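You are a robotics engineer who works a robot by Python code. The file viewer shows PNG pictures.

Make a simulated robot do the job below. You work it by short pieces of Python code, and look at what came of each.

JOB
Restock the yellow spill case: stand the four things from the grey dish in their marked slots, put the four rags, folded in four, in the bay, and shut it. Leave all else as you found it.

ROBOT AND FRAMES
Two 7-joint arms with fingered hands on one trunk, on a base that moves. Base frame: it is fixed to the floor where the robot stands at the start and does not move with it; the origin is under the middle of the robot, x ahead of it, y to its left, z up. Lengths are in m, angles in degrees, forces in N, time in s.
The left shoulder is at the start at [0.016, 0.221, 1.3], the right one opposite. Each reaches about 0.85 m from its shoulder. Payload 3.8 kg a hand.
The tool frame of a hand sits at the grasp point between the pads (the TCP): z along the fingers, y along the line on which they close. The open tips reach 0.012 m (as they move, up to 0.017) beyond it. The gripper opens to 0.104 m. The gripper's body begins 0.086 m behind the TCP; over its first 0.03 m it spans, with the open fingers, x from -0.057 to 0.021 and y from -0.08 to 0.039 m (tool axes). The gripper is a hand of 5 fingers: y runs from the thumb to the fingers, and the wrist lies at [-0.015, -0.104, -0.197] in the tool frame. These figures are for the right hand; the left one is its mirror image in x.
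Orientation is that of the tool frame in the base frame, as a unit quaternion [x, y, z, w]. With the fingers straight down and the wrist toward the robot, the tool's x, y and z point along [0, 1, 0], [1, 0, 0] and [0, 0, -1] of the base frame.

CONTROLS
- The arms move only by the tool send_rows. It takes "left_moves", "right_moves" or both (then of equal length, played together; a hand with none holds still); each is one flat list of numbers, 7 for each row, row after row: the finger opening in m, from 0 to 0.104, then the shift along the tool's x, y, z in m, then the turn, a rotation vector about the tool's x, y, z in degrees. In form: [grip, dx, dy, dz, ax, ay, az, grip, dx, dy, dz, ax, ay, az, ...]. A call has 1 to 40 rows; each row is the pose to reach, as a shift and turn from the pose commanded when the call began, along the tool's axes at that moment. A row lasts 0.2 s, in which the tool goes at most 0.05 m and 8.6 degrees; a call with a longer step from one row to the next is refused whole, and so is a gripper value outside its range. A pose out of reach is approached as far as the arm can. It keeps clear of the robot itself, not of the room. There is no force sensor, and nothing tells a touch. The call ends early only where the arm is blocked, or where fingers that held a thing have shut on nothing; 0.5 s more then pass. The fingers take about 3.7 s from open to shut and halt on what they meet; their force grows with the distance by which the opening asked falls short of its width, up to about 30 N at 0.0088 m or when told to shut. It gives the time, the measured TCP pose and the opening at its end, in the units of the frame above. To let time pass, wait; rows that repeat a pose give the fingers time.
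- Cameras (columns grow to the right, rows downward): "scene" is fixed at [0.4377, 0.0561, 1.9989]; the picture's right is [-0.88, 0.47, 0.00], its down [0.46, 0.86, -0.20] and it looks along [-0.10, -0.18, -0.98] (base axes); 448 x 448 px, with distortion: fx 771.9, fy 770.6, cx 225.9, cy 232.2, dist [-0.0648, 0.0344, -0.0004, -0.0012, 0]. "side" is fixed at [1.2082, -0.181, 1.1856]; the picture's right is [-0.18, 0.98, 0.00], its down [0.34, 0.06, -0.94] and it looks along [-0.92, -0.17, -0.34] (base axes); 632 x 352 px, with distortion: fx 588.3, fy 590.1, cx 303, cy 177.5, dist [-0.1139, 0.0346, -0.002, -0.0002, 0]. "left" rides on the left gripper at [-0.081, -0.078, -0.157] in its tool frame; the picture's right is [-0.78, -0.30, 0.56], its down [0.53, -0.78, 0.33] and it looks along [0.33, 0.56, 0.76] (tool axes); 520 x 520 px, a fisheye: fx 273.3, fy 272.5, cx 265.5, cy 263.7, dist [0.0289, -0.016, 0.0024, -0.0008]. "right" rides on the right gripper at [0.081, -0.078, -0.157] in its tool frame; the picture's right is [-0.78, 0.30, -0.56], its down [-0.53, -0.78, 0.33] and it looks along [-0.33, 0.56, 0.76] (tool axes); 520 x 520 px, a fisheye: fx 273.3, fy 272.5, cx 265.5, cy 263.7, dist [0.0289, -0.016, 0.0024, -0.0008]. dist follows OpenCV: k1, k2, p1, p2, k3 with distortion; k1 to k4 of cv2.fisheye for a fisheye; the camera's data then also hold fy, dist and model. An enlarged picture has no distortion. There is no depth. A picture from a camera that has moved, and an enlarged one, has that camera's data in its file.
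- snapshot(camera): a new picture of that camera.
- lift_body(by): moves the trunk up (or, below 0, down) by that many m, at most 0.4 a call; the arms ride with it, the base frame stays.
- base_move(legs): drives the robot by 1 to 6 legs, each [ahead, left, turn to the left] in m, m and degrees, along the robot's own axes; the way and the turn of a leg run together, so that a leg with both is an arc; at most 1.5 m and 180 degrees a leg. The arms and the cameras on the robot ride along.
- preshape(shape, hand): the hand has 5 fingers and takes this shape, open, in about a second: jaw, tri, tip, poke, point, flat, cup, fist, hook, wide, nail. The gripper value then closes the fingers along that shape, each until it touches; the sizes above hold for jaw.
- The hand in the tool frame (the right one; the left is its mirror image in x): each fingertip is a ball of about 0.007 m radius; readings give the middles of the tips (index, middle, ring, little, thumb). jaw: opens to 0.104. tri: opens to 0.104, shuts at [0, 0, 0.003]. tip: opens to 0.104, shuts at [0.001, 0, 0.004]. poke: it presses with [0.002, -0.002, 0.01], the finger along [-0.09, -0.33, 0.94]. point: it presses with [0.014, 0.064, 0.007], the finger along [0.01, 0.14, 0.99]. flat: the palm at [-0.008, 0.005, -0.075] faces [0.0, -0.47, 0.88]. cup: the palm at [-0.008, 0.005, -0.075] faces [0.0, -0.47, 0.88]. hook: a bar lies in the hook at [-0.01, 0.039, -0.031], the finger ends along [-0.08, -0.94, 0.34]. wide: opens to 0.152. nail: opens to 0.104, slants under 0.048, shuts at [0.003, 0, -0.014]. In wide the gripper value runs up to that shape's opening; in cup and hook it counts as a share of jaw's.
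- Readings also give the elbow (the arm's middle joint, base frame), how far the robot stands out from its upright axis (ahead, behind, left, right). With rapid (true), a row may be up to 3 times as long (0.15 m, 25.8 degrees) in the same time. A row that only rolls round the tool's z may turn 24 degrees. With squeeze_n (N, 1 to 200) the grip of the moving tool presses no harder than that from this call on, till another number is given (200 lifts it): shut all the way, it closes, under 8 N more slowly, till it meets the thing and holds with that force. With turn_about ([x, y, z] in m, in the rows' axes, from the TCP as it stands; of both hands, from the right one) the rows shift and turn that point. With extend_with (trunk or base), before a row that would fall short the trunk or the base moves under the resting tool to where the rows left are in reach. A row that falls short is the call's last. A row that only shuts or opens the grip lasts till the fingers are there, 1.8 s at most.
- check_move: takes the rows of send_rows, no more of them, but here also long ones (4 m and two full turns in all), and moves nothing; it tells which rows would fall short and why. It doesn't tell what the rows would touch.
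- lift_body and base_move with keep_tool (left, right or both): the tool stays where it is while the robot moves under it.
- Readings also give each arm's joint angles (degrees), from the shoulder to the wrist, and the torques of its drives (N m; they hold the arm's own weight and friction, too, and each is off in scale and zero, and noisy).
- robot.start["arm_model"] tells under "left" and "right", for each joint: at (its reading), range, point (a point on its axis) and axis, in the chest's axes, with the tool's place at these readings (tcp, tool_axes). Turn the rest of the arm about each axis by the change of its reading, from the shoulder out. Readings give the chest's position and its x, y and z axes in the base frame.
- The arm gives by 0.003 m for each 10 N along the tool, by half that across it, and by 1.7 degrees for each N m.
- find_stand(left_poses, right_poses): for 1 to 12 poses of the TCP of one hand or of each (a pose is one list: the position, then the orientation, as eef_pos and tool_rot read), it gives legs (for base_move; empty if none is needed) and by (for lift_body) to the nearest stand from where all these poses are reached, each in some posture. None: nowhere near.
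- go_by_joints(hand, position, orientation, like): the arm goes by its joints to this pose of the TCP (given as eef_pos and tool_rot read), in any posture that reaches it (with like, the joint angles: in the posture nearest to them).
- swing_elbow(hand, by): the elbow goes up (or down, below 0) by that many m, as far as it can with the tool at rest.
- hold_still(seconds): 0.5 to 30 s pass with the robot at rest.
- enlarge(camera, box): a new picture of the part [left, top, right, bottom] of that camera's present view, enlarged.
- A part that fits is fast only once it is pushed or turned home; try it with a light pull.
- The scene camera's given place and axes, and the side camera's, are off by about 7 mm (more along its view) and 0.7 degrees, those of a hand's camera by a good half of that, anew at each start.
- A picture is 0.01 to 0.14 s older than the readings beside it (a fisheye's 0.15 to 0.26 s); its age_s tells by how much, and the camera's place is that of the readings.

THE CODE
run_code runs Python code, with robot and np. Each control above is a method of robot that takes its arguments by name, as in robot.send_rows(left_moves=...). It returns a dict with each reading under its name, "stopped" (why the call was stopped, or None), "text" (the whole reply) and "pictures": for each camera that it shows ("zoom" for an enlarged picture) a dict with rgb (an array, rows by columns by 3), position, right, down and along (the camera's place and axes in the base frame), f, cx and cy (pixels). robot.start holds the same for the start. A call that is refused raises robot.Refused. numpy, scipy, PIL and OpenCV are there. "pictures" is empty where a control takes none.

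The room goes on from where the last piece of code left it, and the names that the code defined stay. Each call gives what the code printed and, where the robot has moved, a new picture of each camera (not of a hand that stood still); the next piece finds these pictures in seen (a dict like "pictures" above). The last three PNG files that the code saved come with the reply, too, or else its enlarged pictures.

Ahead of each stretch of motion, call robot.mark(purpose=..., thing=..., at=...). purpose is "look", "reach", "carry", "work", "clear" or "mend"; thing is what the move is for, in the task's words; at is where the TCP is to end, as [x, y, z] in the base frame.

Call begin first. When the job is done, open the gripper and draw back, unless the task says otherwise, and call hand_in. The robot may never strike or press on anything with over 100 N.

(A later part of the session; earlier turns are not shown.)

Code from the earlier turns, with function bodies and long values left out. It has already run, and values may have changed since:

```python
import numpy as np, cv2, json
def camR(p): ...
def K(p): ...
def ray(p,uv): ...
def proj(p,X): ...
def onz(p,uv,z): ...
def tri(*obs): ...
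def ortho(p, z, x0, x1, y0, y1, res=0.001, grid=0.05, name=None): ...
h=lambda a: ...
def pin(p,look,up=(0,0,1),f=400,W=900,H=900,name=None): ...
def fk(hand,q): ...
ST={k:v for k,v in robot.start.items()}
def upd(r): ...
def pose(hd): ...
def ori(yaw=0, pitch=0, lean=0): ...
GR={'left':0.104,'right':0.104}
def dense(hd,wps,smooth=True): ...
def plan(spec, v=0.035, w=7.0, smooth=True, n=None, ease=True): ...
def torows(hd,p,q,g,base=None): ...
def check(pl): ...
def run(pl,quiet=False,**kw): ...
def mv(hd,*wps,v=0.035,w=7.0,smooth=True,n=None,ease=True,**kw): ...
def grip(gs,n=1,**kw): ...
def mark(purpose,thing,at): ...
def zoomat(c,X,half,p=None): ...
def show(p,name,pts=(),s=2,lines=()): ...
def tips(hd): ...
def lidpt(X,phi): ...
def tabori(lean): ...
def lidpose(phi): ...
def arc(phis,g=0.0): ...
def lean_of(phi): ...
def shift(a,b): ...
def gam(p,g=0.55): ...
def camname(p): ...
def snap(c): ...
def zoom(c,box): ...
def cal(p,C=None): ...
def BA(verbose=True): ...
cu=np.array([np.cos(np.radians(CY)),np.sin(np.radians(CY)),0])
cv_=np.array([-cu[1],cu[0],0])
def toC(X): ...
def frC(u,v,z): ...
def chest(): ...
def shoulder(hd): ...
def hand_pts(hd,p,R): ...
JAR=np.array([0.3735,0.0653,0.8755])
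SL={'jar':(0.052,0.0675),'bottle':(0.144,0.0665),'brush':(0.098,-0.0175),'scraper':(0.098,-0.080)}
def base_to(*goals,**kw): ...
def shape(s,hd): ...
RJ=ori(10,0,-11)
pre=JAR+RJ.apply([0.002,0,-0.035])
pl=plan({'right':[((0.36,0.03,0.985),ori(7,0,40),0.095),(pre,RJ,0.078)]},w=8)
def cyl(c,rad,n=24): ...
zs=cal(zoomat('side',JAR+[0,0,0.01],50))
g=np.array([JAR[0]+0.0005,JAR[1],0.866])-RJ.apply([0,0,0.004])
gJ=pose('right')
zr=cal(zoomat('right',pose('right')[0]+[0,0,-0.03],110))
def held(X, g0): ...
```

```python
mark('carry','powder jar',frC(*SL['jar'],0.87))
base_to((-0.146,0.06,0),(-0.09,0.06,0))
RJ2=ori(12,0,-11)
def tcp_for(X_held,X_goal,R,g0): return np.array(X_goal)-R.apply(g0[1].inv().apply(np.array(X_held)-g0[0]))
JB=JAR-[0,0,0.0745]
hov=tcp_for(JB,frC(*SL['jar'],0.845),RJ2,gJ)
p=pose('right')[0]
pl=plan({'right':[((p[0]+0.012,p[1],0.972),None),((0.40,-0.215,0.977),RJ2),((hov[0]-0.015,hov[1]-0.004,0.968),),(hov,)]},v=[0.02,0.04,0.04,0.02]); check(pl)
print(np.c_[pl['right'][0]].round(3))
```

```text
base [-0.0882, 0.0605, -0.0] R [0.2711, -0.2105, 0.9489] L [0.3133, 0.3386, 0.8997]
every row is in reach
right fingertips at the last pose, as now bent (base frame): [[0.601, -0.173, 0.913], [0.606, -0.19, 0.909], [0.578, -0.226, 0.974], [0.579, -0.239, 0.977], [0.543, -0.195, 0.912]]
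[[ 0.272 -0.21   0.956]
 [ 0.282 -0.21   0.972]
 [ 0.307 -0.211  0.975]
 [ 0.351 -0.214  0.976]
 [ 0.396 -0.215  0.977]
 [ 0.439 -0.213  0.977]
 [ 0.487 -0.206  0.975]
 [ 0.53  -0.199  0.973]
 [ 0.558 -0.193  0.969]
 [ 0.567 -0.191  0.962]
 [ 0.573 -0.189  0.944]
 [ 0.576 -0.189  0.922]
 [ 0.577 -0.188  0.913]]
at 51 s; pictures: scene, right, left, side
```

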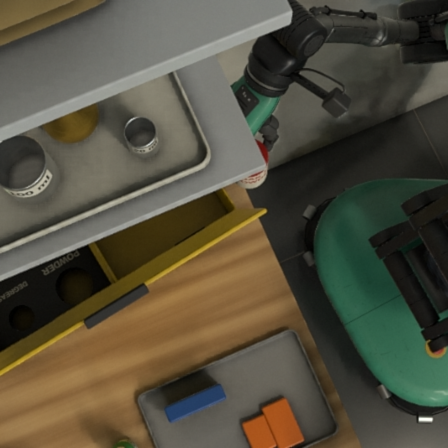

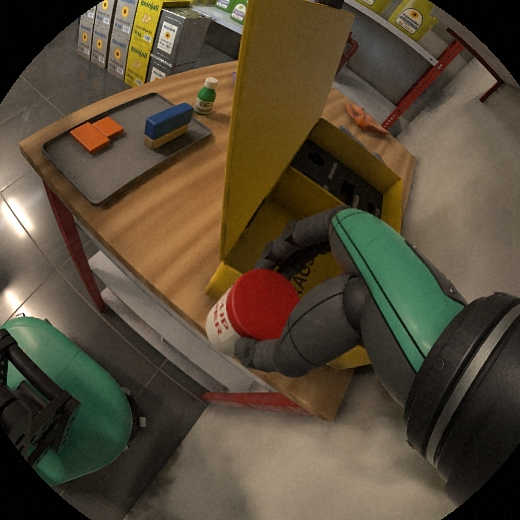

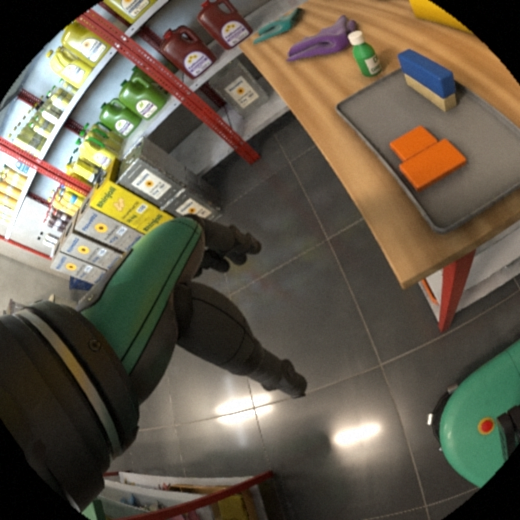

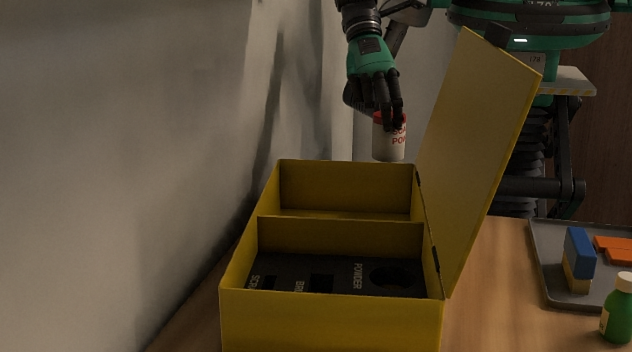

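```python
r=run(pl)
slot=frC(*SL['jar'],0.8296)
zr=cal(zoomat('right',slot+[0,0,0.02],80)); zs=cal(zoomat('side',slot+[0,0,0.02],45))
ls=[held(cyl(JB,0.0265),gJ),cyl(slot,0.0285)]
show(gam(zr,0.5),'a.png',lines=ls); show(gam(zs,0.5),'b.png',lines=ls+[held(cyl(JAR,0.027),gJ)])
```

```text
right rows 13 at [ 0.575  -0.1885  0.9142] err mm [-1.5 -0.1  1.2] deg 0.1 grip 0.0452 elbow [0.164, -0.261, 1.025] q [50.9, 20.8, -12.3, 65.8, 40.1, -73.5, -5.9]
at 54 s; pictures: scene, right, side, a.png, b.png
```

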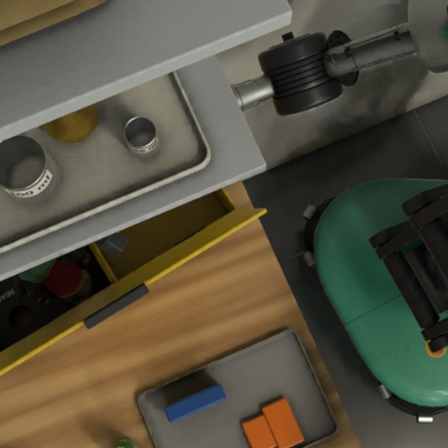

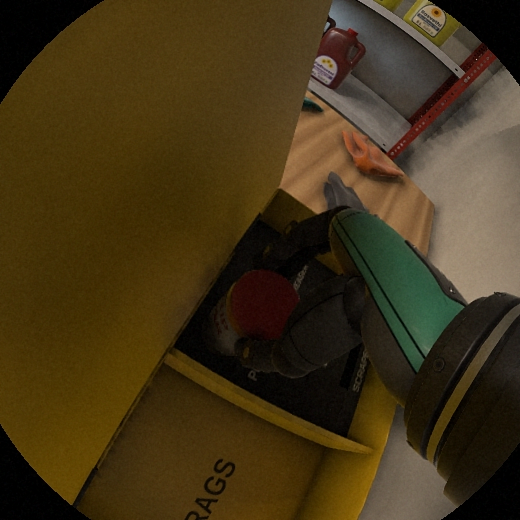

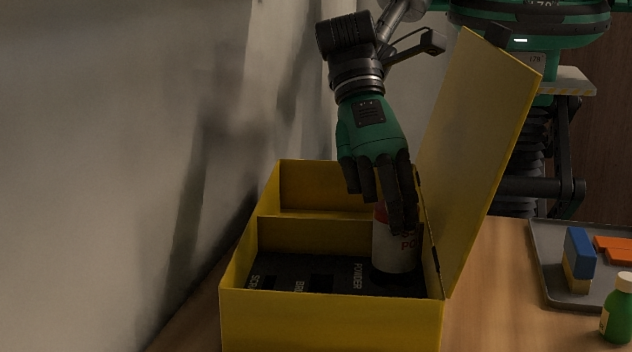

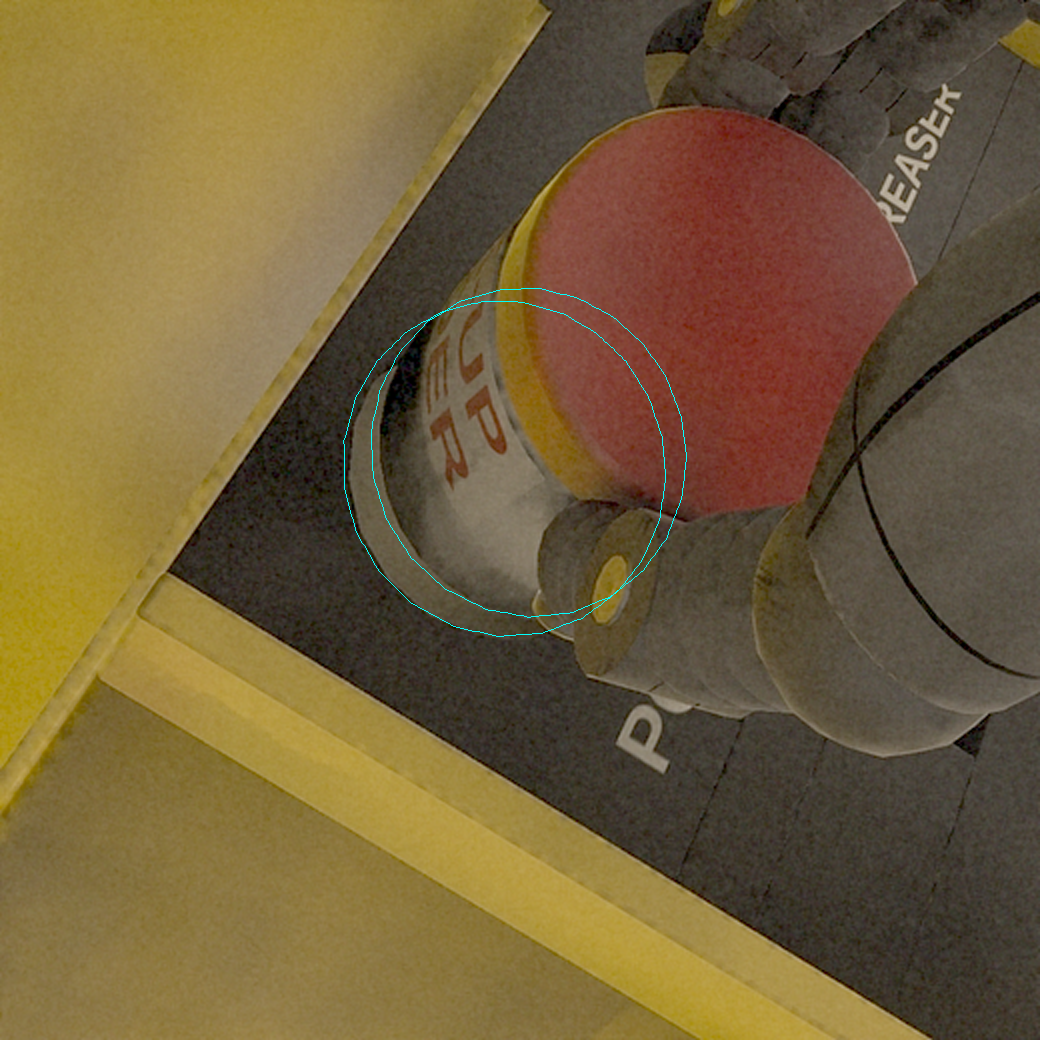

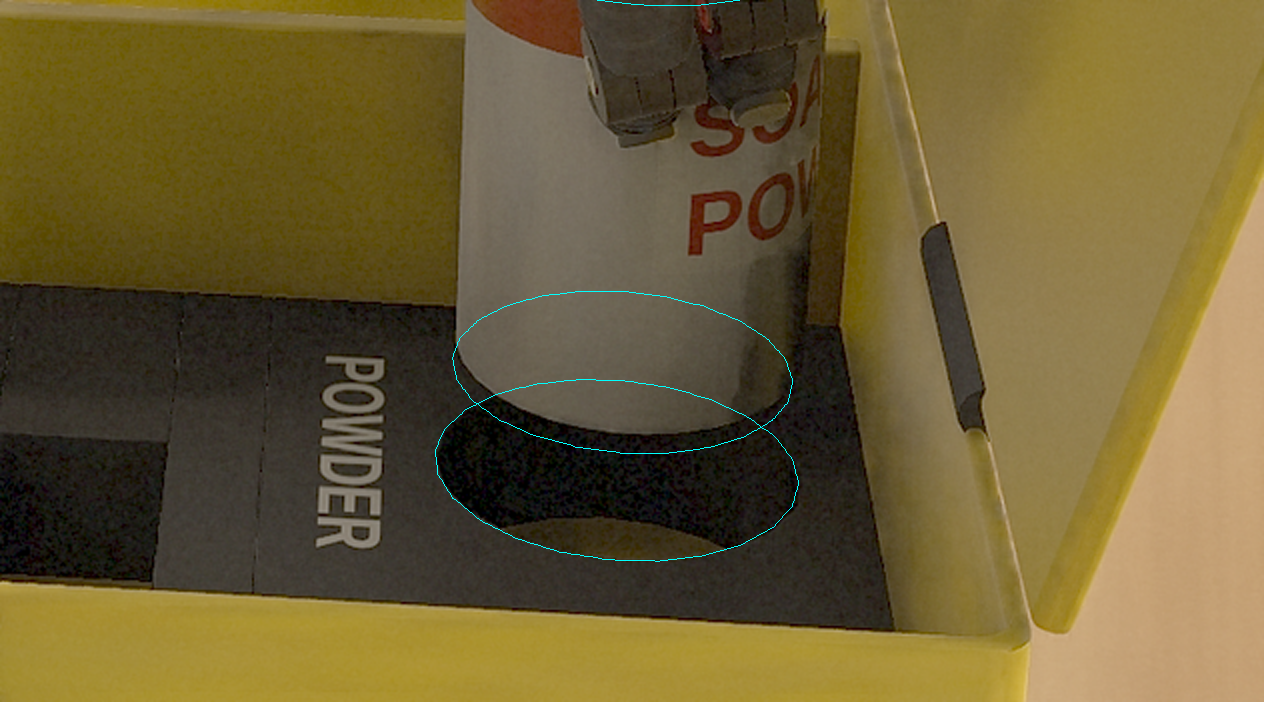

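```python
tg=hov+cv_*(-0.001); tg[2]=0.869
mark('carry','powder jar',tg)
r=mv('right',((tg[0],tg[1],0.899),),((tg[0],tg[1],0.884),),v=0.008)
zs=cal(zoomat('side',slot+[0,0,0.025],45)); show(gam(zs,0.5),'b.png',lines=[held(cyl(JAR,0.027),gJ),cyl(slot,0.0285)],s=1); print(ST['right_fingertips'],ST['right_joint torques'])
```

```text
right rows 5 at [ 0.5768 -0.1896  0.8841] err mm [ 0.2 -0.2  0.1] deg 0.0 grip 0.0452 elbow [0.1609, -0.258, 1.019] q [49.5, 20.0, -12.4, 62.7, 40.1, -69.7, -8.0]
[[0.0071, 0.029, 0.004], [-0.0088, 0.029, 0.0029], [-0.0248, -0.004, -0.0653], [-0.0369, -0.006, -0.071], [-0.0004, -0.0328, 0.0031]] [15.34, 2.0, 3.84, 8.9, 0.59, 1.1, 0.02]
at 56 s; pictures: scene, right, side, b.png
```

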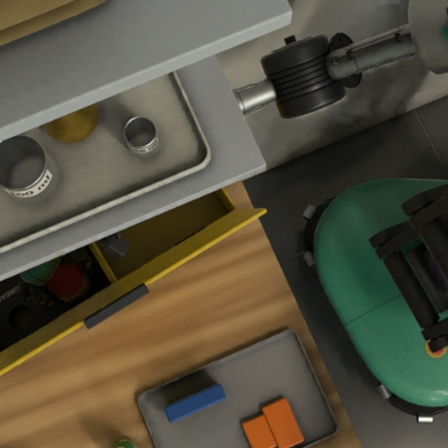

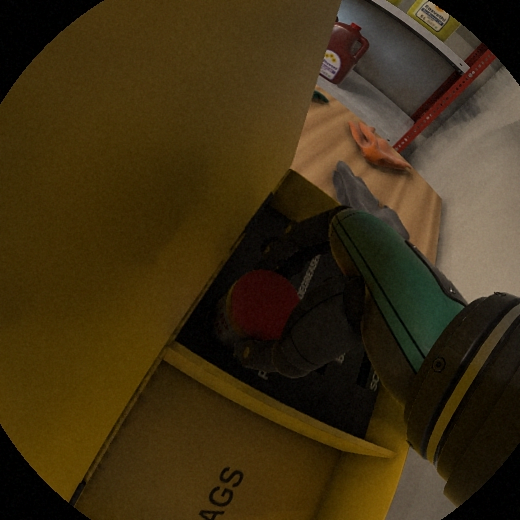

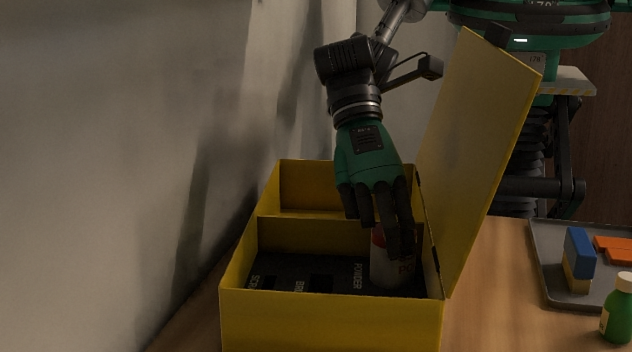

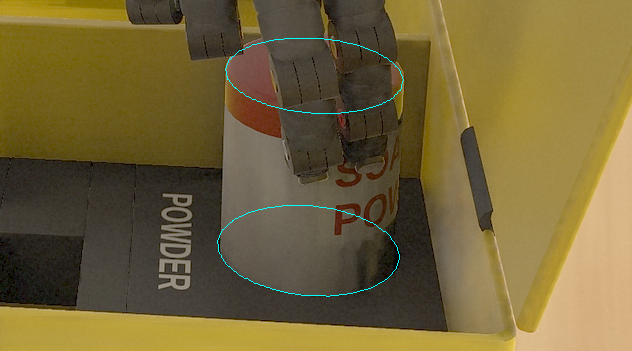

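```python
r=mv('right',(tg,),v=0.007)
print(ST['right_fingertips'],ST['right_joint torques'])
mark('clear','powder jar',(0.27,-0.21,0.95))
r=grip({'right':0.062},n=2)
zs=cal(zoomat('side',slot+[0,0,0.025],45)); show(gam(zs,0.5),'b.png',lines=[cyl(slot+[0,0,0.046],0.027),cyl(slot,0.0285)],s=1)
r=mv('right',(tg+[0,-0.003,0.035],),((0.53,-0.205,0.925),),((0.36,-0.215,0.93),),((0.265,-0.21,0.93),),v=[0.018,0.035,0.045,0.04])
```

```text
right rows 4 at [ 0.5759 -0.1887  0.8704] err mm [-0.7  0.7  1.4] deg 0.0 grip 0.045 elbow [0.159, -0.2561, 1.016] q [48.6, 19.7, -12.5, 61.6, 40.1, -67.9, -8.8]
[[0.0086, 0.0279, 0.0046], [-0.0086, 0.03, 0.0038], [-0.0248, -0.004, -0.0653], [-0.0369, -0.006, -0.071], [-0.0008, -0.0334, 0.0026]] [14.33, 2.82, 3.99, 8.22, 0.4, 0.92, -0.06]
{'right': 0.0624}
right rows 11 at [ 0.2646 -0.2098  0.9294] err mm [-0.4  0.2 -0.6] deg 0.1 grip 0.0625 elbow [-0.107, -0.309, 0.9481] q [-13.1, 27.5, 23.7, 140.8, 50.9, -88.3, 4.1]
at 61 s; pictures: scene, right, side, b.png
```

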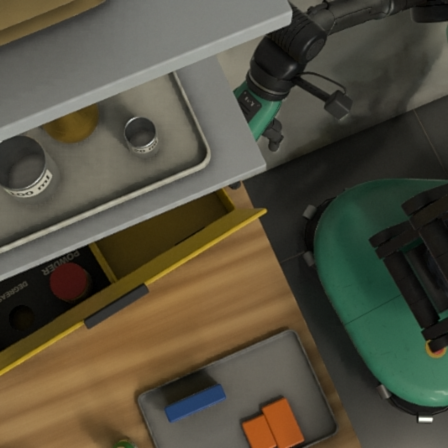

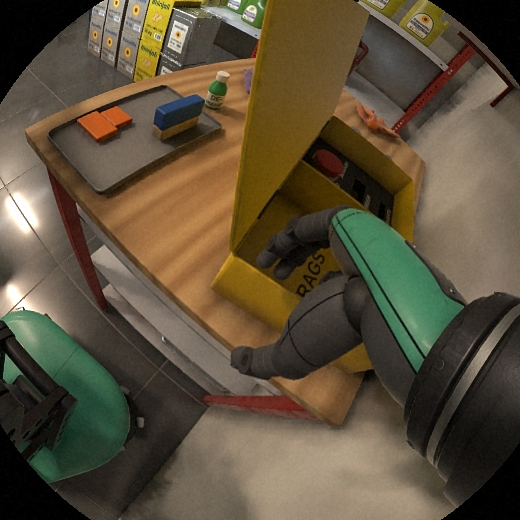

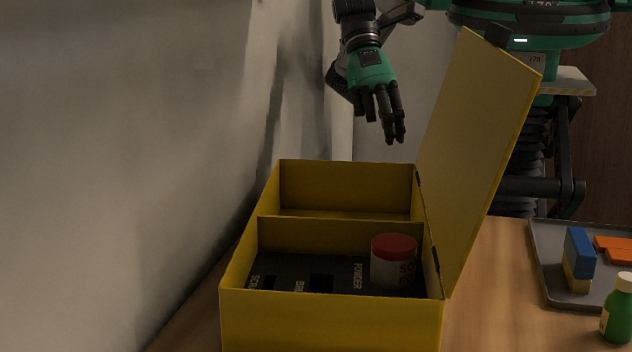

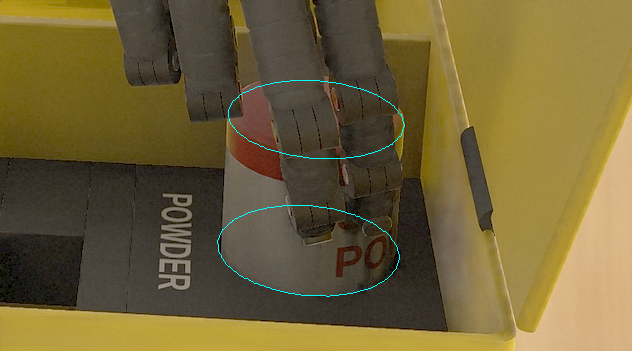

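```python
BOT=np.array([0.6179,0.0662,0.8782])
mark('reach','degreaser bottle',BOT+[0,0,-0.005])
base_to((-0.146,0.07,0),(-0.146,0.20,0),(-0.07,0.27,0))
pre=BOT+np.array([0.0,-0.001,0.022])
pl=plan({'right':[((0.45,0.045,0.925),RJ,0.055),(pre+[-0.02,0,0.012],None,0.05),(pre,RJ,0.05)]},v=[0.045,0.04,0.02]); 
r=run(pl)
zr=cal(zoomat('right',BOT,80)); show(gam(zr),'a.png',pts=tips('right')[[0,1,4]],lines=[cyl(BOT,0.0125),cyl(BOT-[0,0,0.079],0.0175)]); print(ST['right_fingertips'])
zr2=cal(zoomat('right',(0.49,0.052,0.85),100)); BR=np.array([[0.4518,0.0654,0.8585],[0.4498,0.044,0.8585],[0.5349,0.0367,0.8585],[0.5364,0.0586,0.8585],[0.4518,0.0654,0.8585]])
zs=cal(zoomat('side',BOT+[0,-0.01,-0.03],55)); show(gam(zs),'b.png',pts=tips('right')[[0,1,4]],lines=[cyl(BOT,0.0125),cyl(BOT-[0,0,0.079],0.0175),BR])
```

```text
base [-0.07, 0.2675, -0.2] R [0.2827, -0.0005, 0.9295] L [0.3296, 0.5477, 0.9011]
right rows 10 at [0.6184 0.0647 0.8997] err mm [ 0.5 -0.5 -0.5] deg 0.5 grip 0.0503 elbow [0.202, -0.022, 1.0359] q [55.2, 14.9, -16.0, 57.5, 35.2, -68.6, -2.1]
[[0.0089, 0.0311, 0.0036], [-0.0085, 0.0318, 0.0035], [-0.0247, -0.0071, -0.0548], [-0.0359, -0.0089, -0.0614], [-0.0001, -0.0331, 0.0026]]
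at 67 s; pictures: scene, right, left, side, a.png, b.png
```

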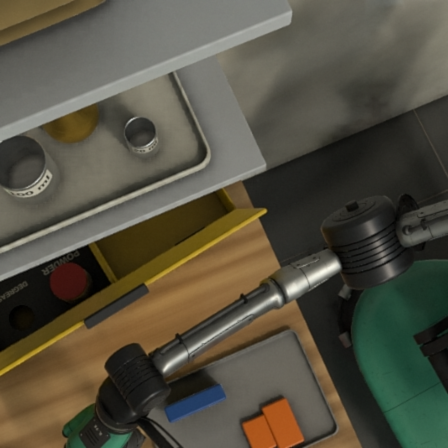

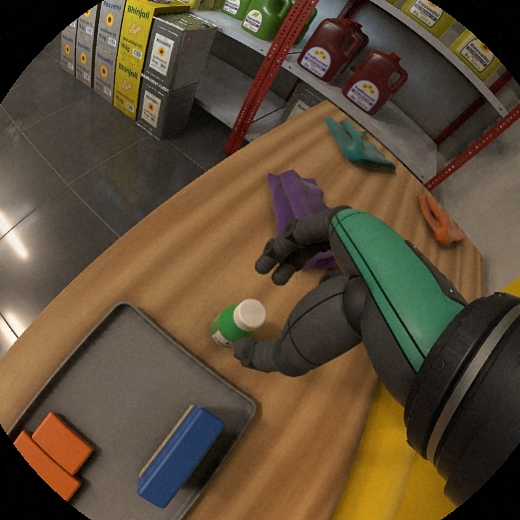

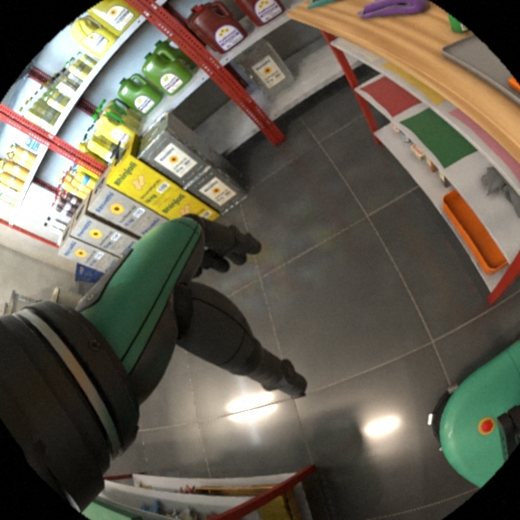

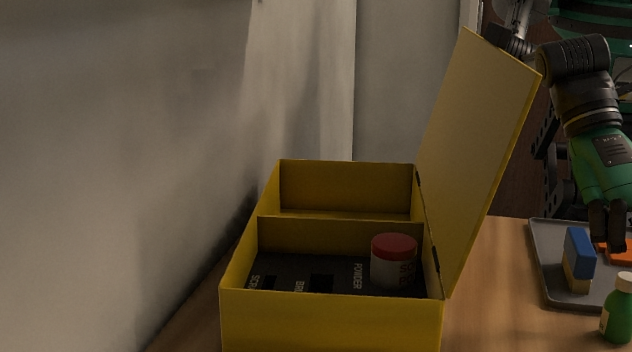

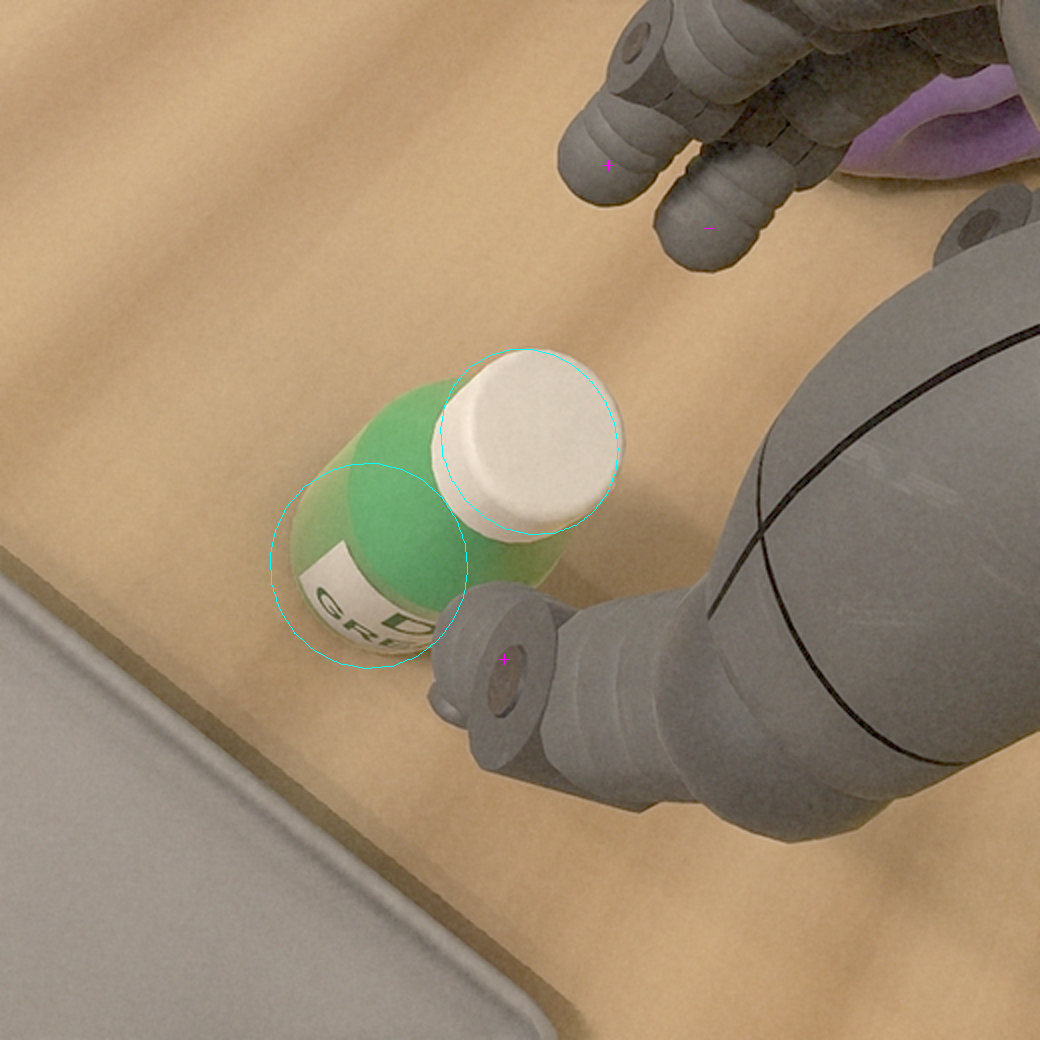

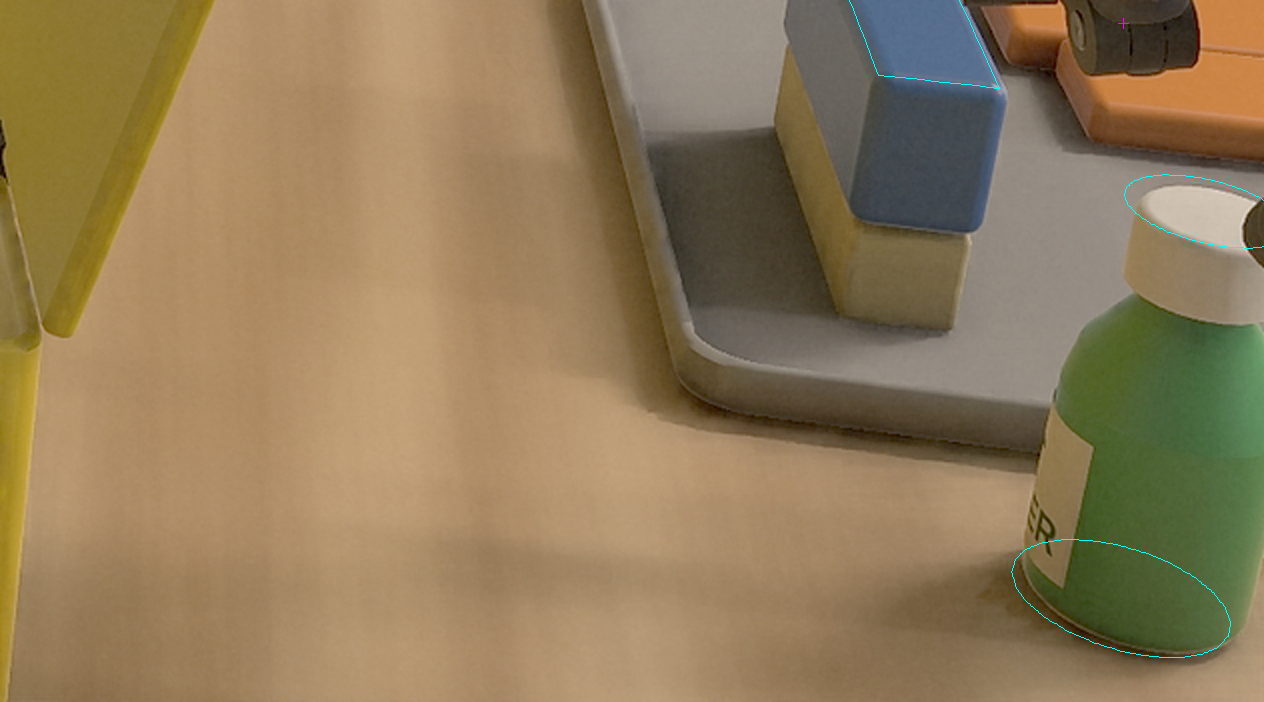

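```python
BOT=np.array([0.6184,0.0657,0.878]); BB=BOT-[0,0,0.0775]
g=np.array([BOT[0],BOT[1],0.8715])-RJ.apply([0,0,0.004])
mark('reach','degreaser bottle',g)
r=mv('right',(g,RJ,0.04),v=0.015)
r=grip({'right':0.0},squeeze_n=12); print(ST['right_fingertips'])
gB=pose('right')
mark('carry','degreaser bottle',frC(*SL['bottle'],0.877))
r=mv('right',(gB[0]+[-0.003,0,0.04],),((0.53,0.05,0.975),),((0.305,-0.005,0.982),),v=[0.025,0.04,0.045])
print(ST['right_fingertips'])
zr=cal(zoomat('right',pose('right')[0]+[0,0,-0.03],80))
show(gam(zr),'a.png',pts=tips('right')[[0,1,4]],lines=[held(cyl(BOT,0.0125),gB),held(cyl(BB,0.017),gB),held(cyl(BB+[0,0,0.042],0.018),gB)])
```

```text
right rows 2 at [0.6187 0.0652 0.8751] err mm [ 0.2  0.3 -0.3] deg 0.3 grip 0.0374 elbow [0.1969, -0.02, 1.029] q [53.4, 14.5, -15.8, 55.9, 35.3, -64.8, -3.6]
{'right': 0.017}
[[0.0089, 0.013, 0.0045], [-0.0098, 0.0151, 0.0041], [-0.025, -0.0071, -0.0607], [-0.0364, -0.0091, -0.0657], [-0.0001, -0.0168, 0.002]]
right rows 11 at [ 0.3055 -0.0041  0.9819] err mm [ 0.5  0.9 -0.1] deg 0.3 grip 0.0164 elbow [-0.029, -0.1069, 0.9469] q [0.2, 29.4, 22.7, 139.4, 52.1, -98.3, 10.1]
[[0.0089, 0.0116, 0.0039], [-0.0098, 0.0151, 0.0041], [-0.0255, -0.0046, -0.0648], [-0.037, -0.0047, -0.0703], [-0.0001, -0.0168, 0.002]]
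at 72 s; pictures: scene, right, side, a.png
```

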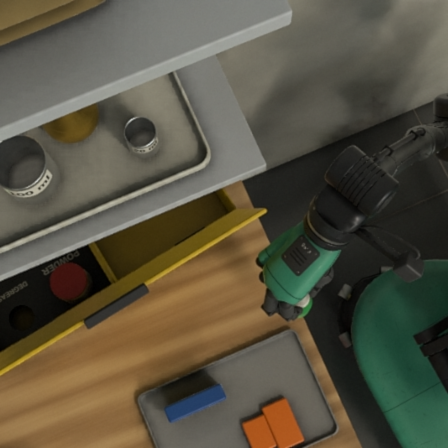

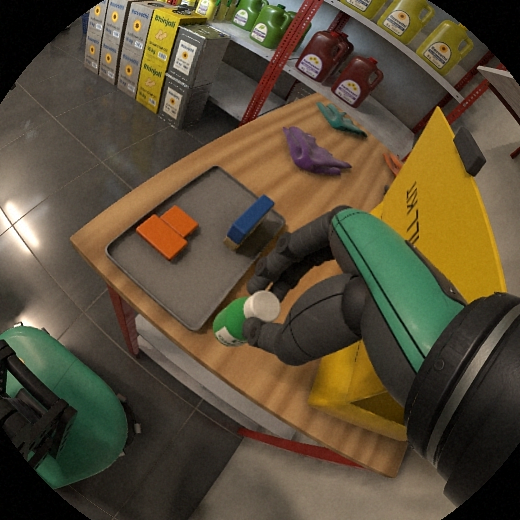

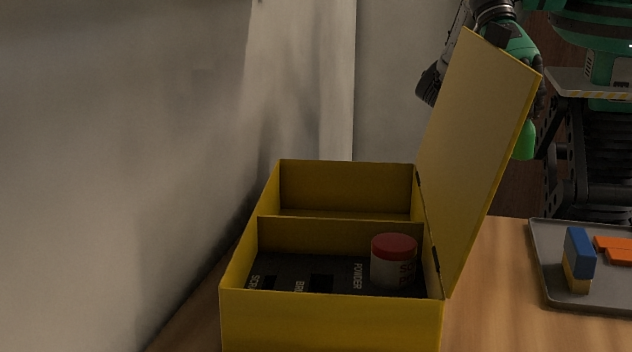

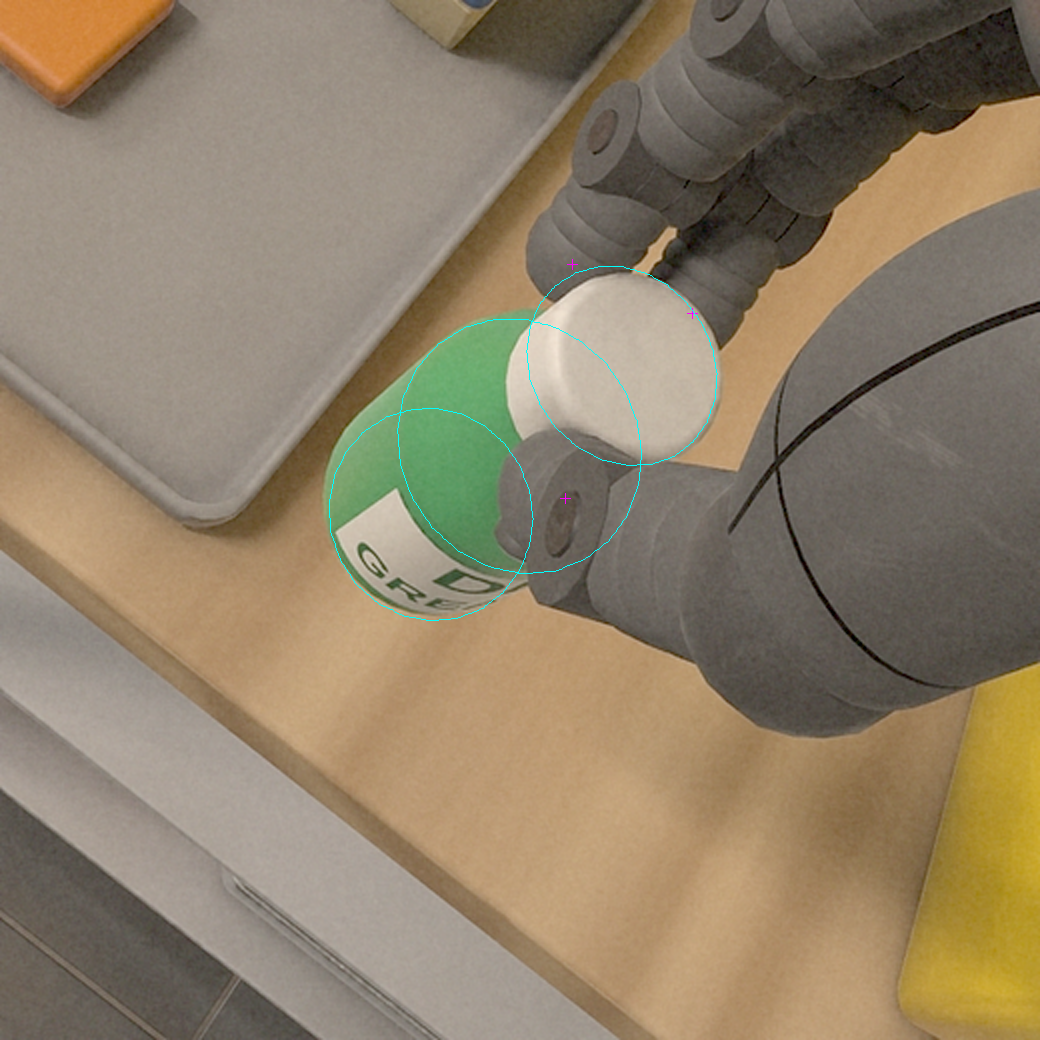

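```python
mark('carry','degreaser bottle',frC(*SL['bottle'],0.877))
base_to((-0.148,0.23,0),(-0.148,0.068,0),(-0.02,0.06,0))
slot=frC(*SL['bottle'],0.8296)
hov=tcp_for(BB,slot+[0,0,0.014]-cv_*0.001,RJ2,gB)
pl=plan({'right':[((0.52,-0.205,0.98),RJ2),((hov[0]-0.012,hov[1]-0.003,0.967),),(hov,)]},v=[0.04,0.04,0.02]); check(pl)
r=run(pl)
zr=cal(zoomat('right',slot+[0,0,0.02],65)); zs=cal(zoomat('side',slot+[0,0,0.05],50)); zc_=cal(zoomat('scene',slot+[0,0,0.02],30))
ls=[held(cyl(BB,0.0175),gB),cyl(slot,0.0195)]
show(gam(zr,0.5),'a.png',lines=ls); show(gam(zs,0.5),'b.png',lines=ls+[held(cyl(BOT,0.0125),gB),held(cyl(BB+[0,0,0.042],0.0175),gB)]); show(gam(zc_,0.5),'c.png',lines=ls)
```

```text
base [-0.0176, 0.0554, 0.1] R [0.3578, -0.2118, 0.9812] L [0.3809, 0.3411, 0.9002]
every row is in reach
right fingertips at the last pose, as now bent (base frame): [[0.677, -0.17, 0.917], [0.684, -0.187, 0.914], [0.67, -0.219, 0.978], [0.673, -0.232, 0.981], [0.651, -0.185, 0.916]]
right rows 12 at [ 0.6672 -0.1822  0.9184] err mm [-1.2  0.6  0.3] deg 0.4 grip 0.0164 elbow [0.2531, -0.251, 1.0458] q [56.8, 19.2, -14.8, 57.0, 40.3, -70.9, -7.6]
at 79 s; pictures: scene, right, left, side, a.png, b.png, c.png
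```

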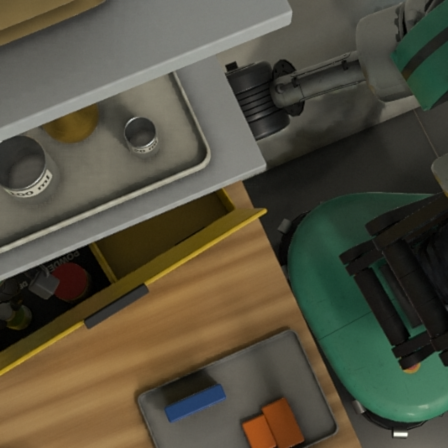

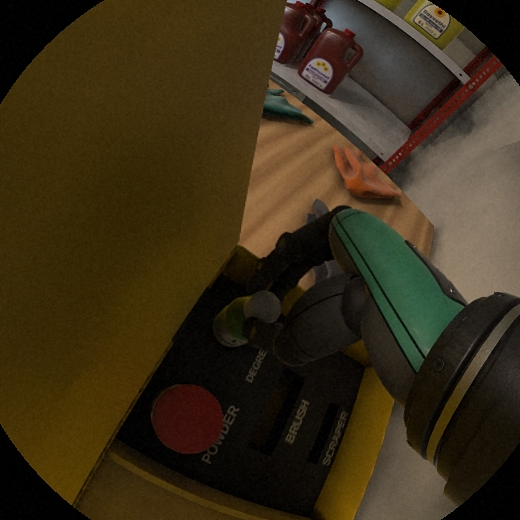

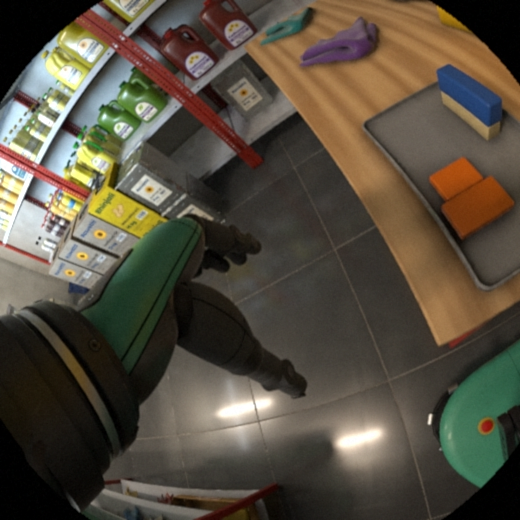

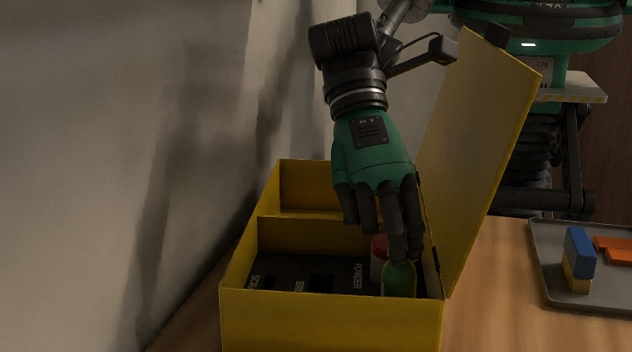

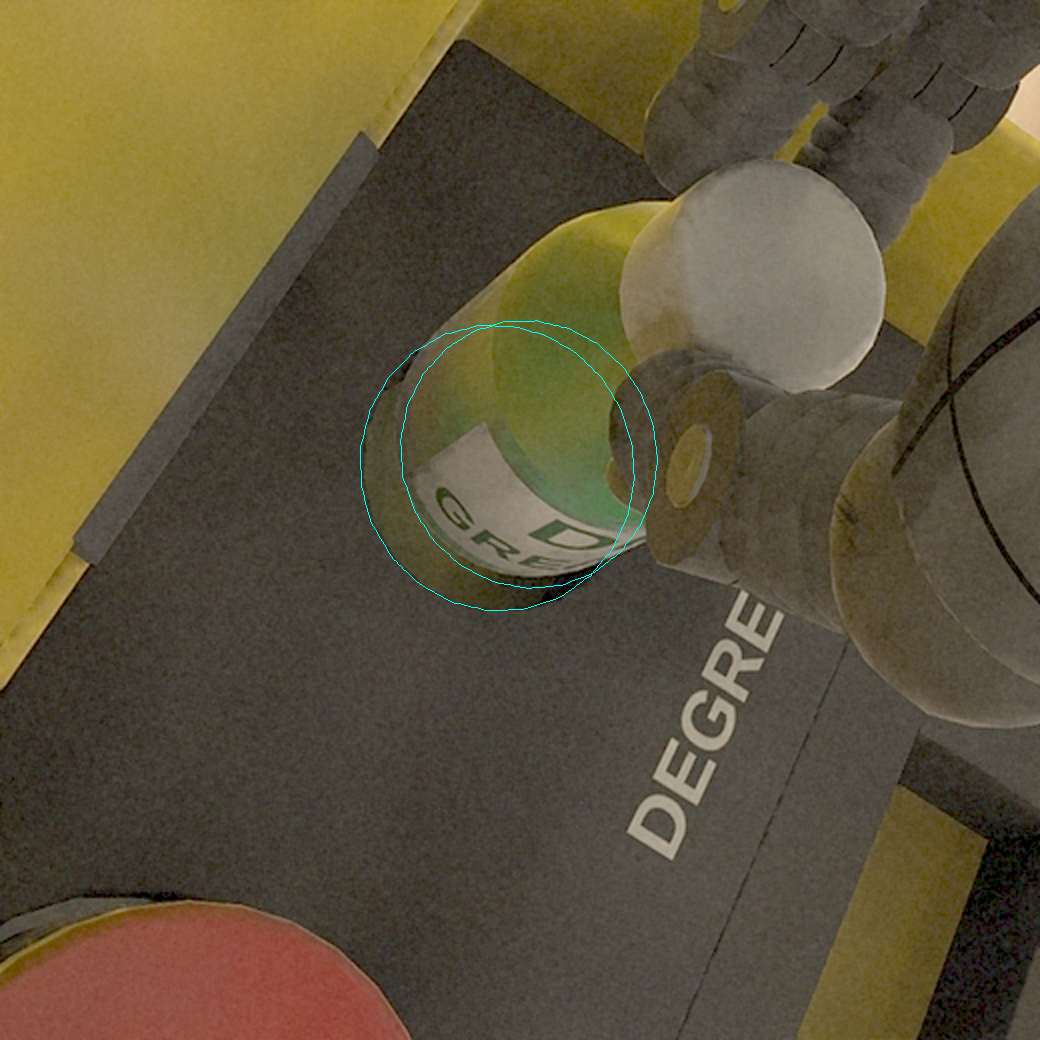

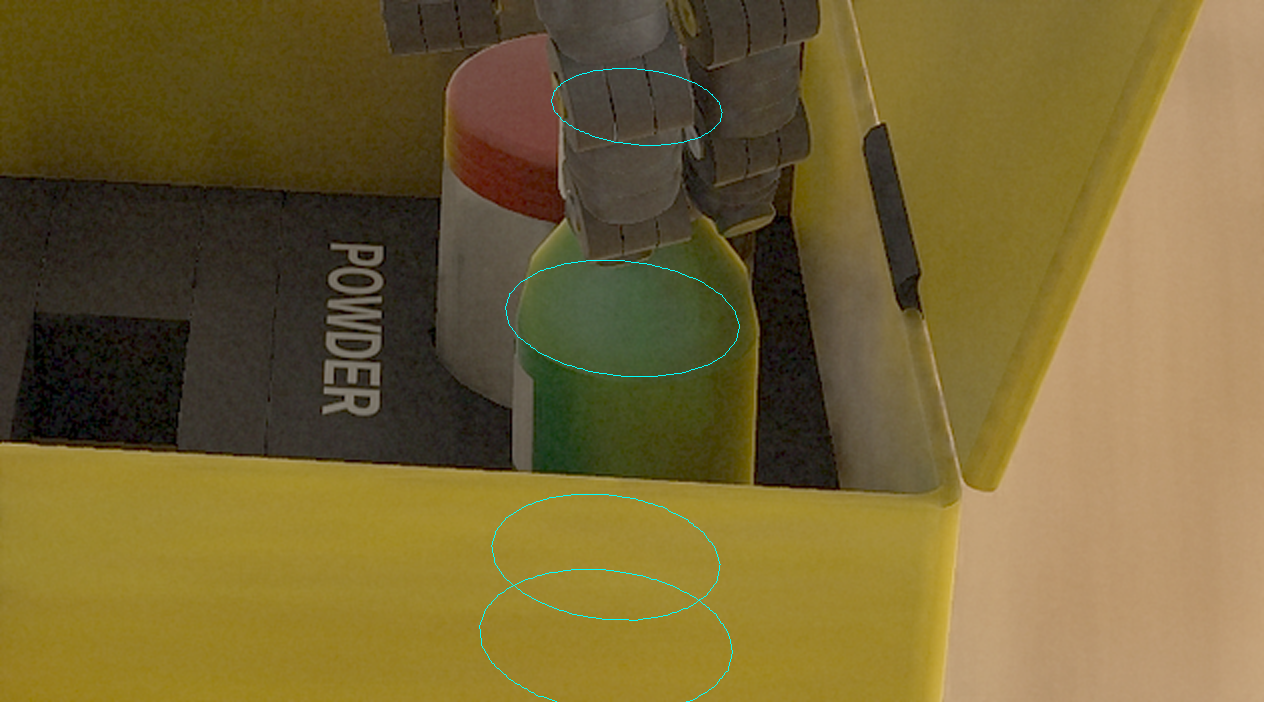

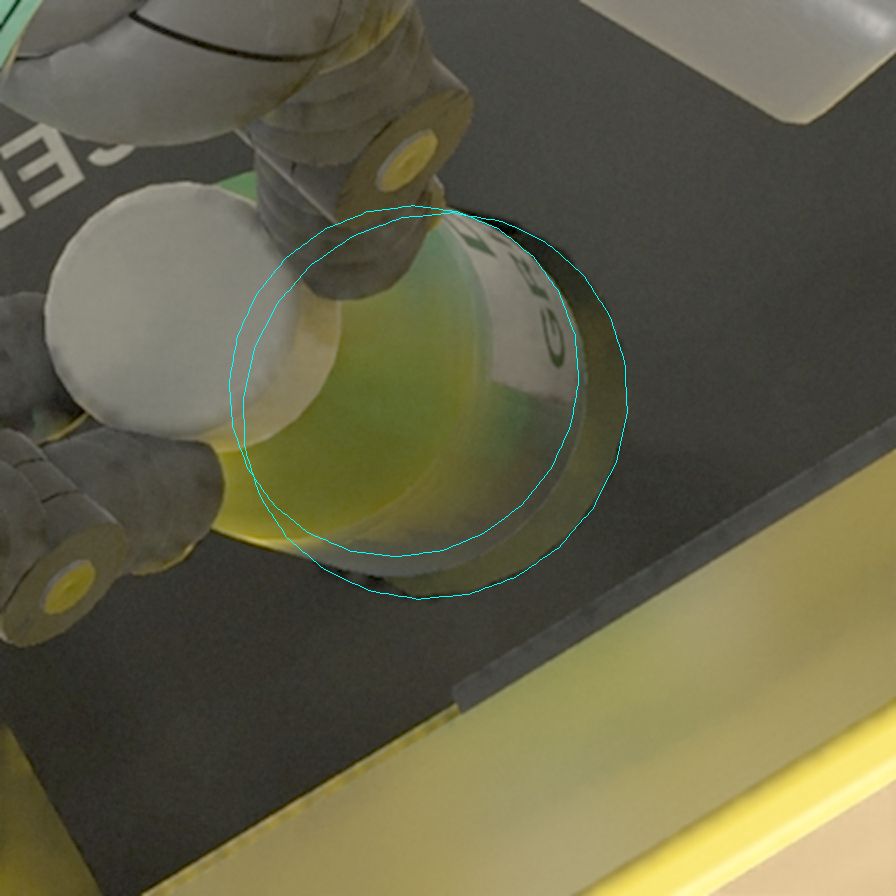

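```python
H_r=cal(zoomat('right',frC(0.098,-0.045,0.83),75))
def rect(u,v,lu,lv,z): return [frC(u+a*lu/2,v+b*lv/2,z) for a,b in ((-1,-1),(1,-1),(1,1),(-1,1),(-1,-1))]
show(gam(H_r,0.45),'a.png',lines=[rect(*SL['brush'],0.093,0.0285,0.8296),rect(*SL['scraper'],0.074,0.014,0.8296)])
tg=pose('right')[0]-cv_*0.002+cu*0.0003; tg[2]=0.8775
mark('carry','degreaser bottle',tg)
r=mv('right',((tg[0],tg[1],0.910),),((tg[0],tg[1],0.894),),v=0.007)
zc_=cal(zoomat('scene',slot+[0,0,0.02],30)); show(gam(zc_,0.5),'c.png',lines=[held(cyl(BOT,0.0125),gB),cyl(slot,0.0195)],s=1); print(ST['right_fingertips'])
```

```text
right rows 5 at [ 0.6674 -0.1834  0.8943] err mm [-0.3  0.8  0.3] deg 0.0 grip 0.0164 elbow [0.25, -0.248, 1.041] q [55.5, 18.8, -14.7, 54.9, 40.4, -68.0, -9.2]
[[0.0089, 0.0116, 0.0039], [-0.0097, 0.014, 0.0038], [-0.0255, -0.0046, -0.0648], [-0.037, -0.0047, -0.0703], [-0.0001, -0.0168, 0.002]]
at 80 s; pictures: scene, right, side, a.png, c.png
```

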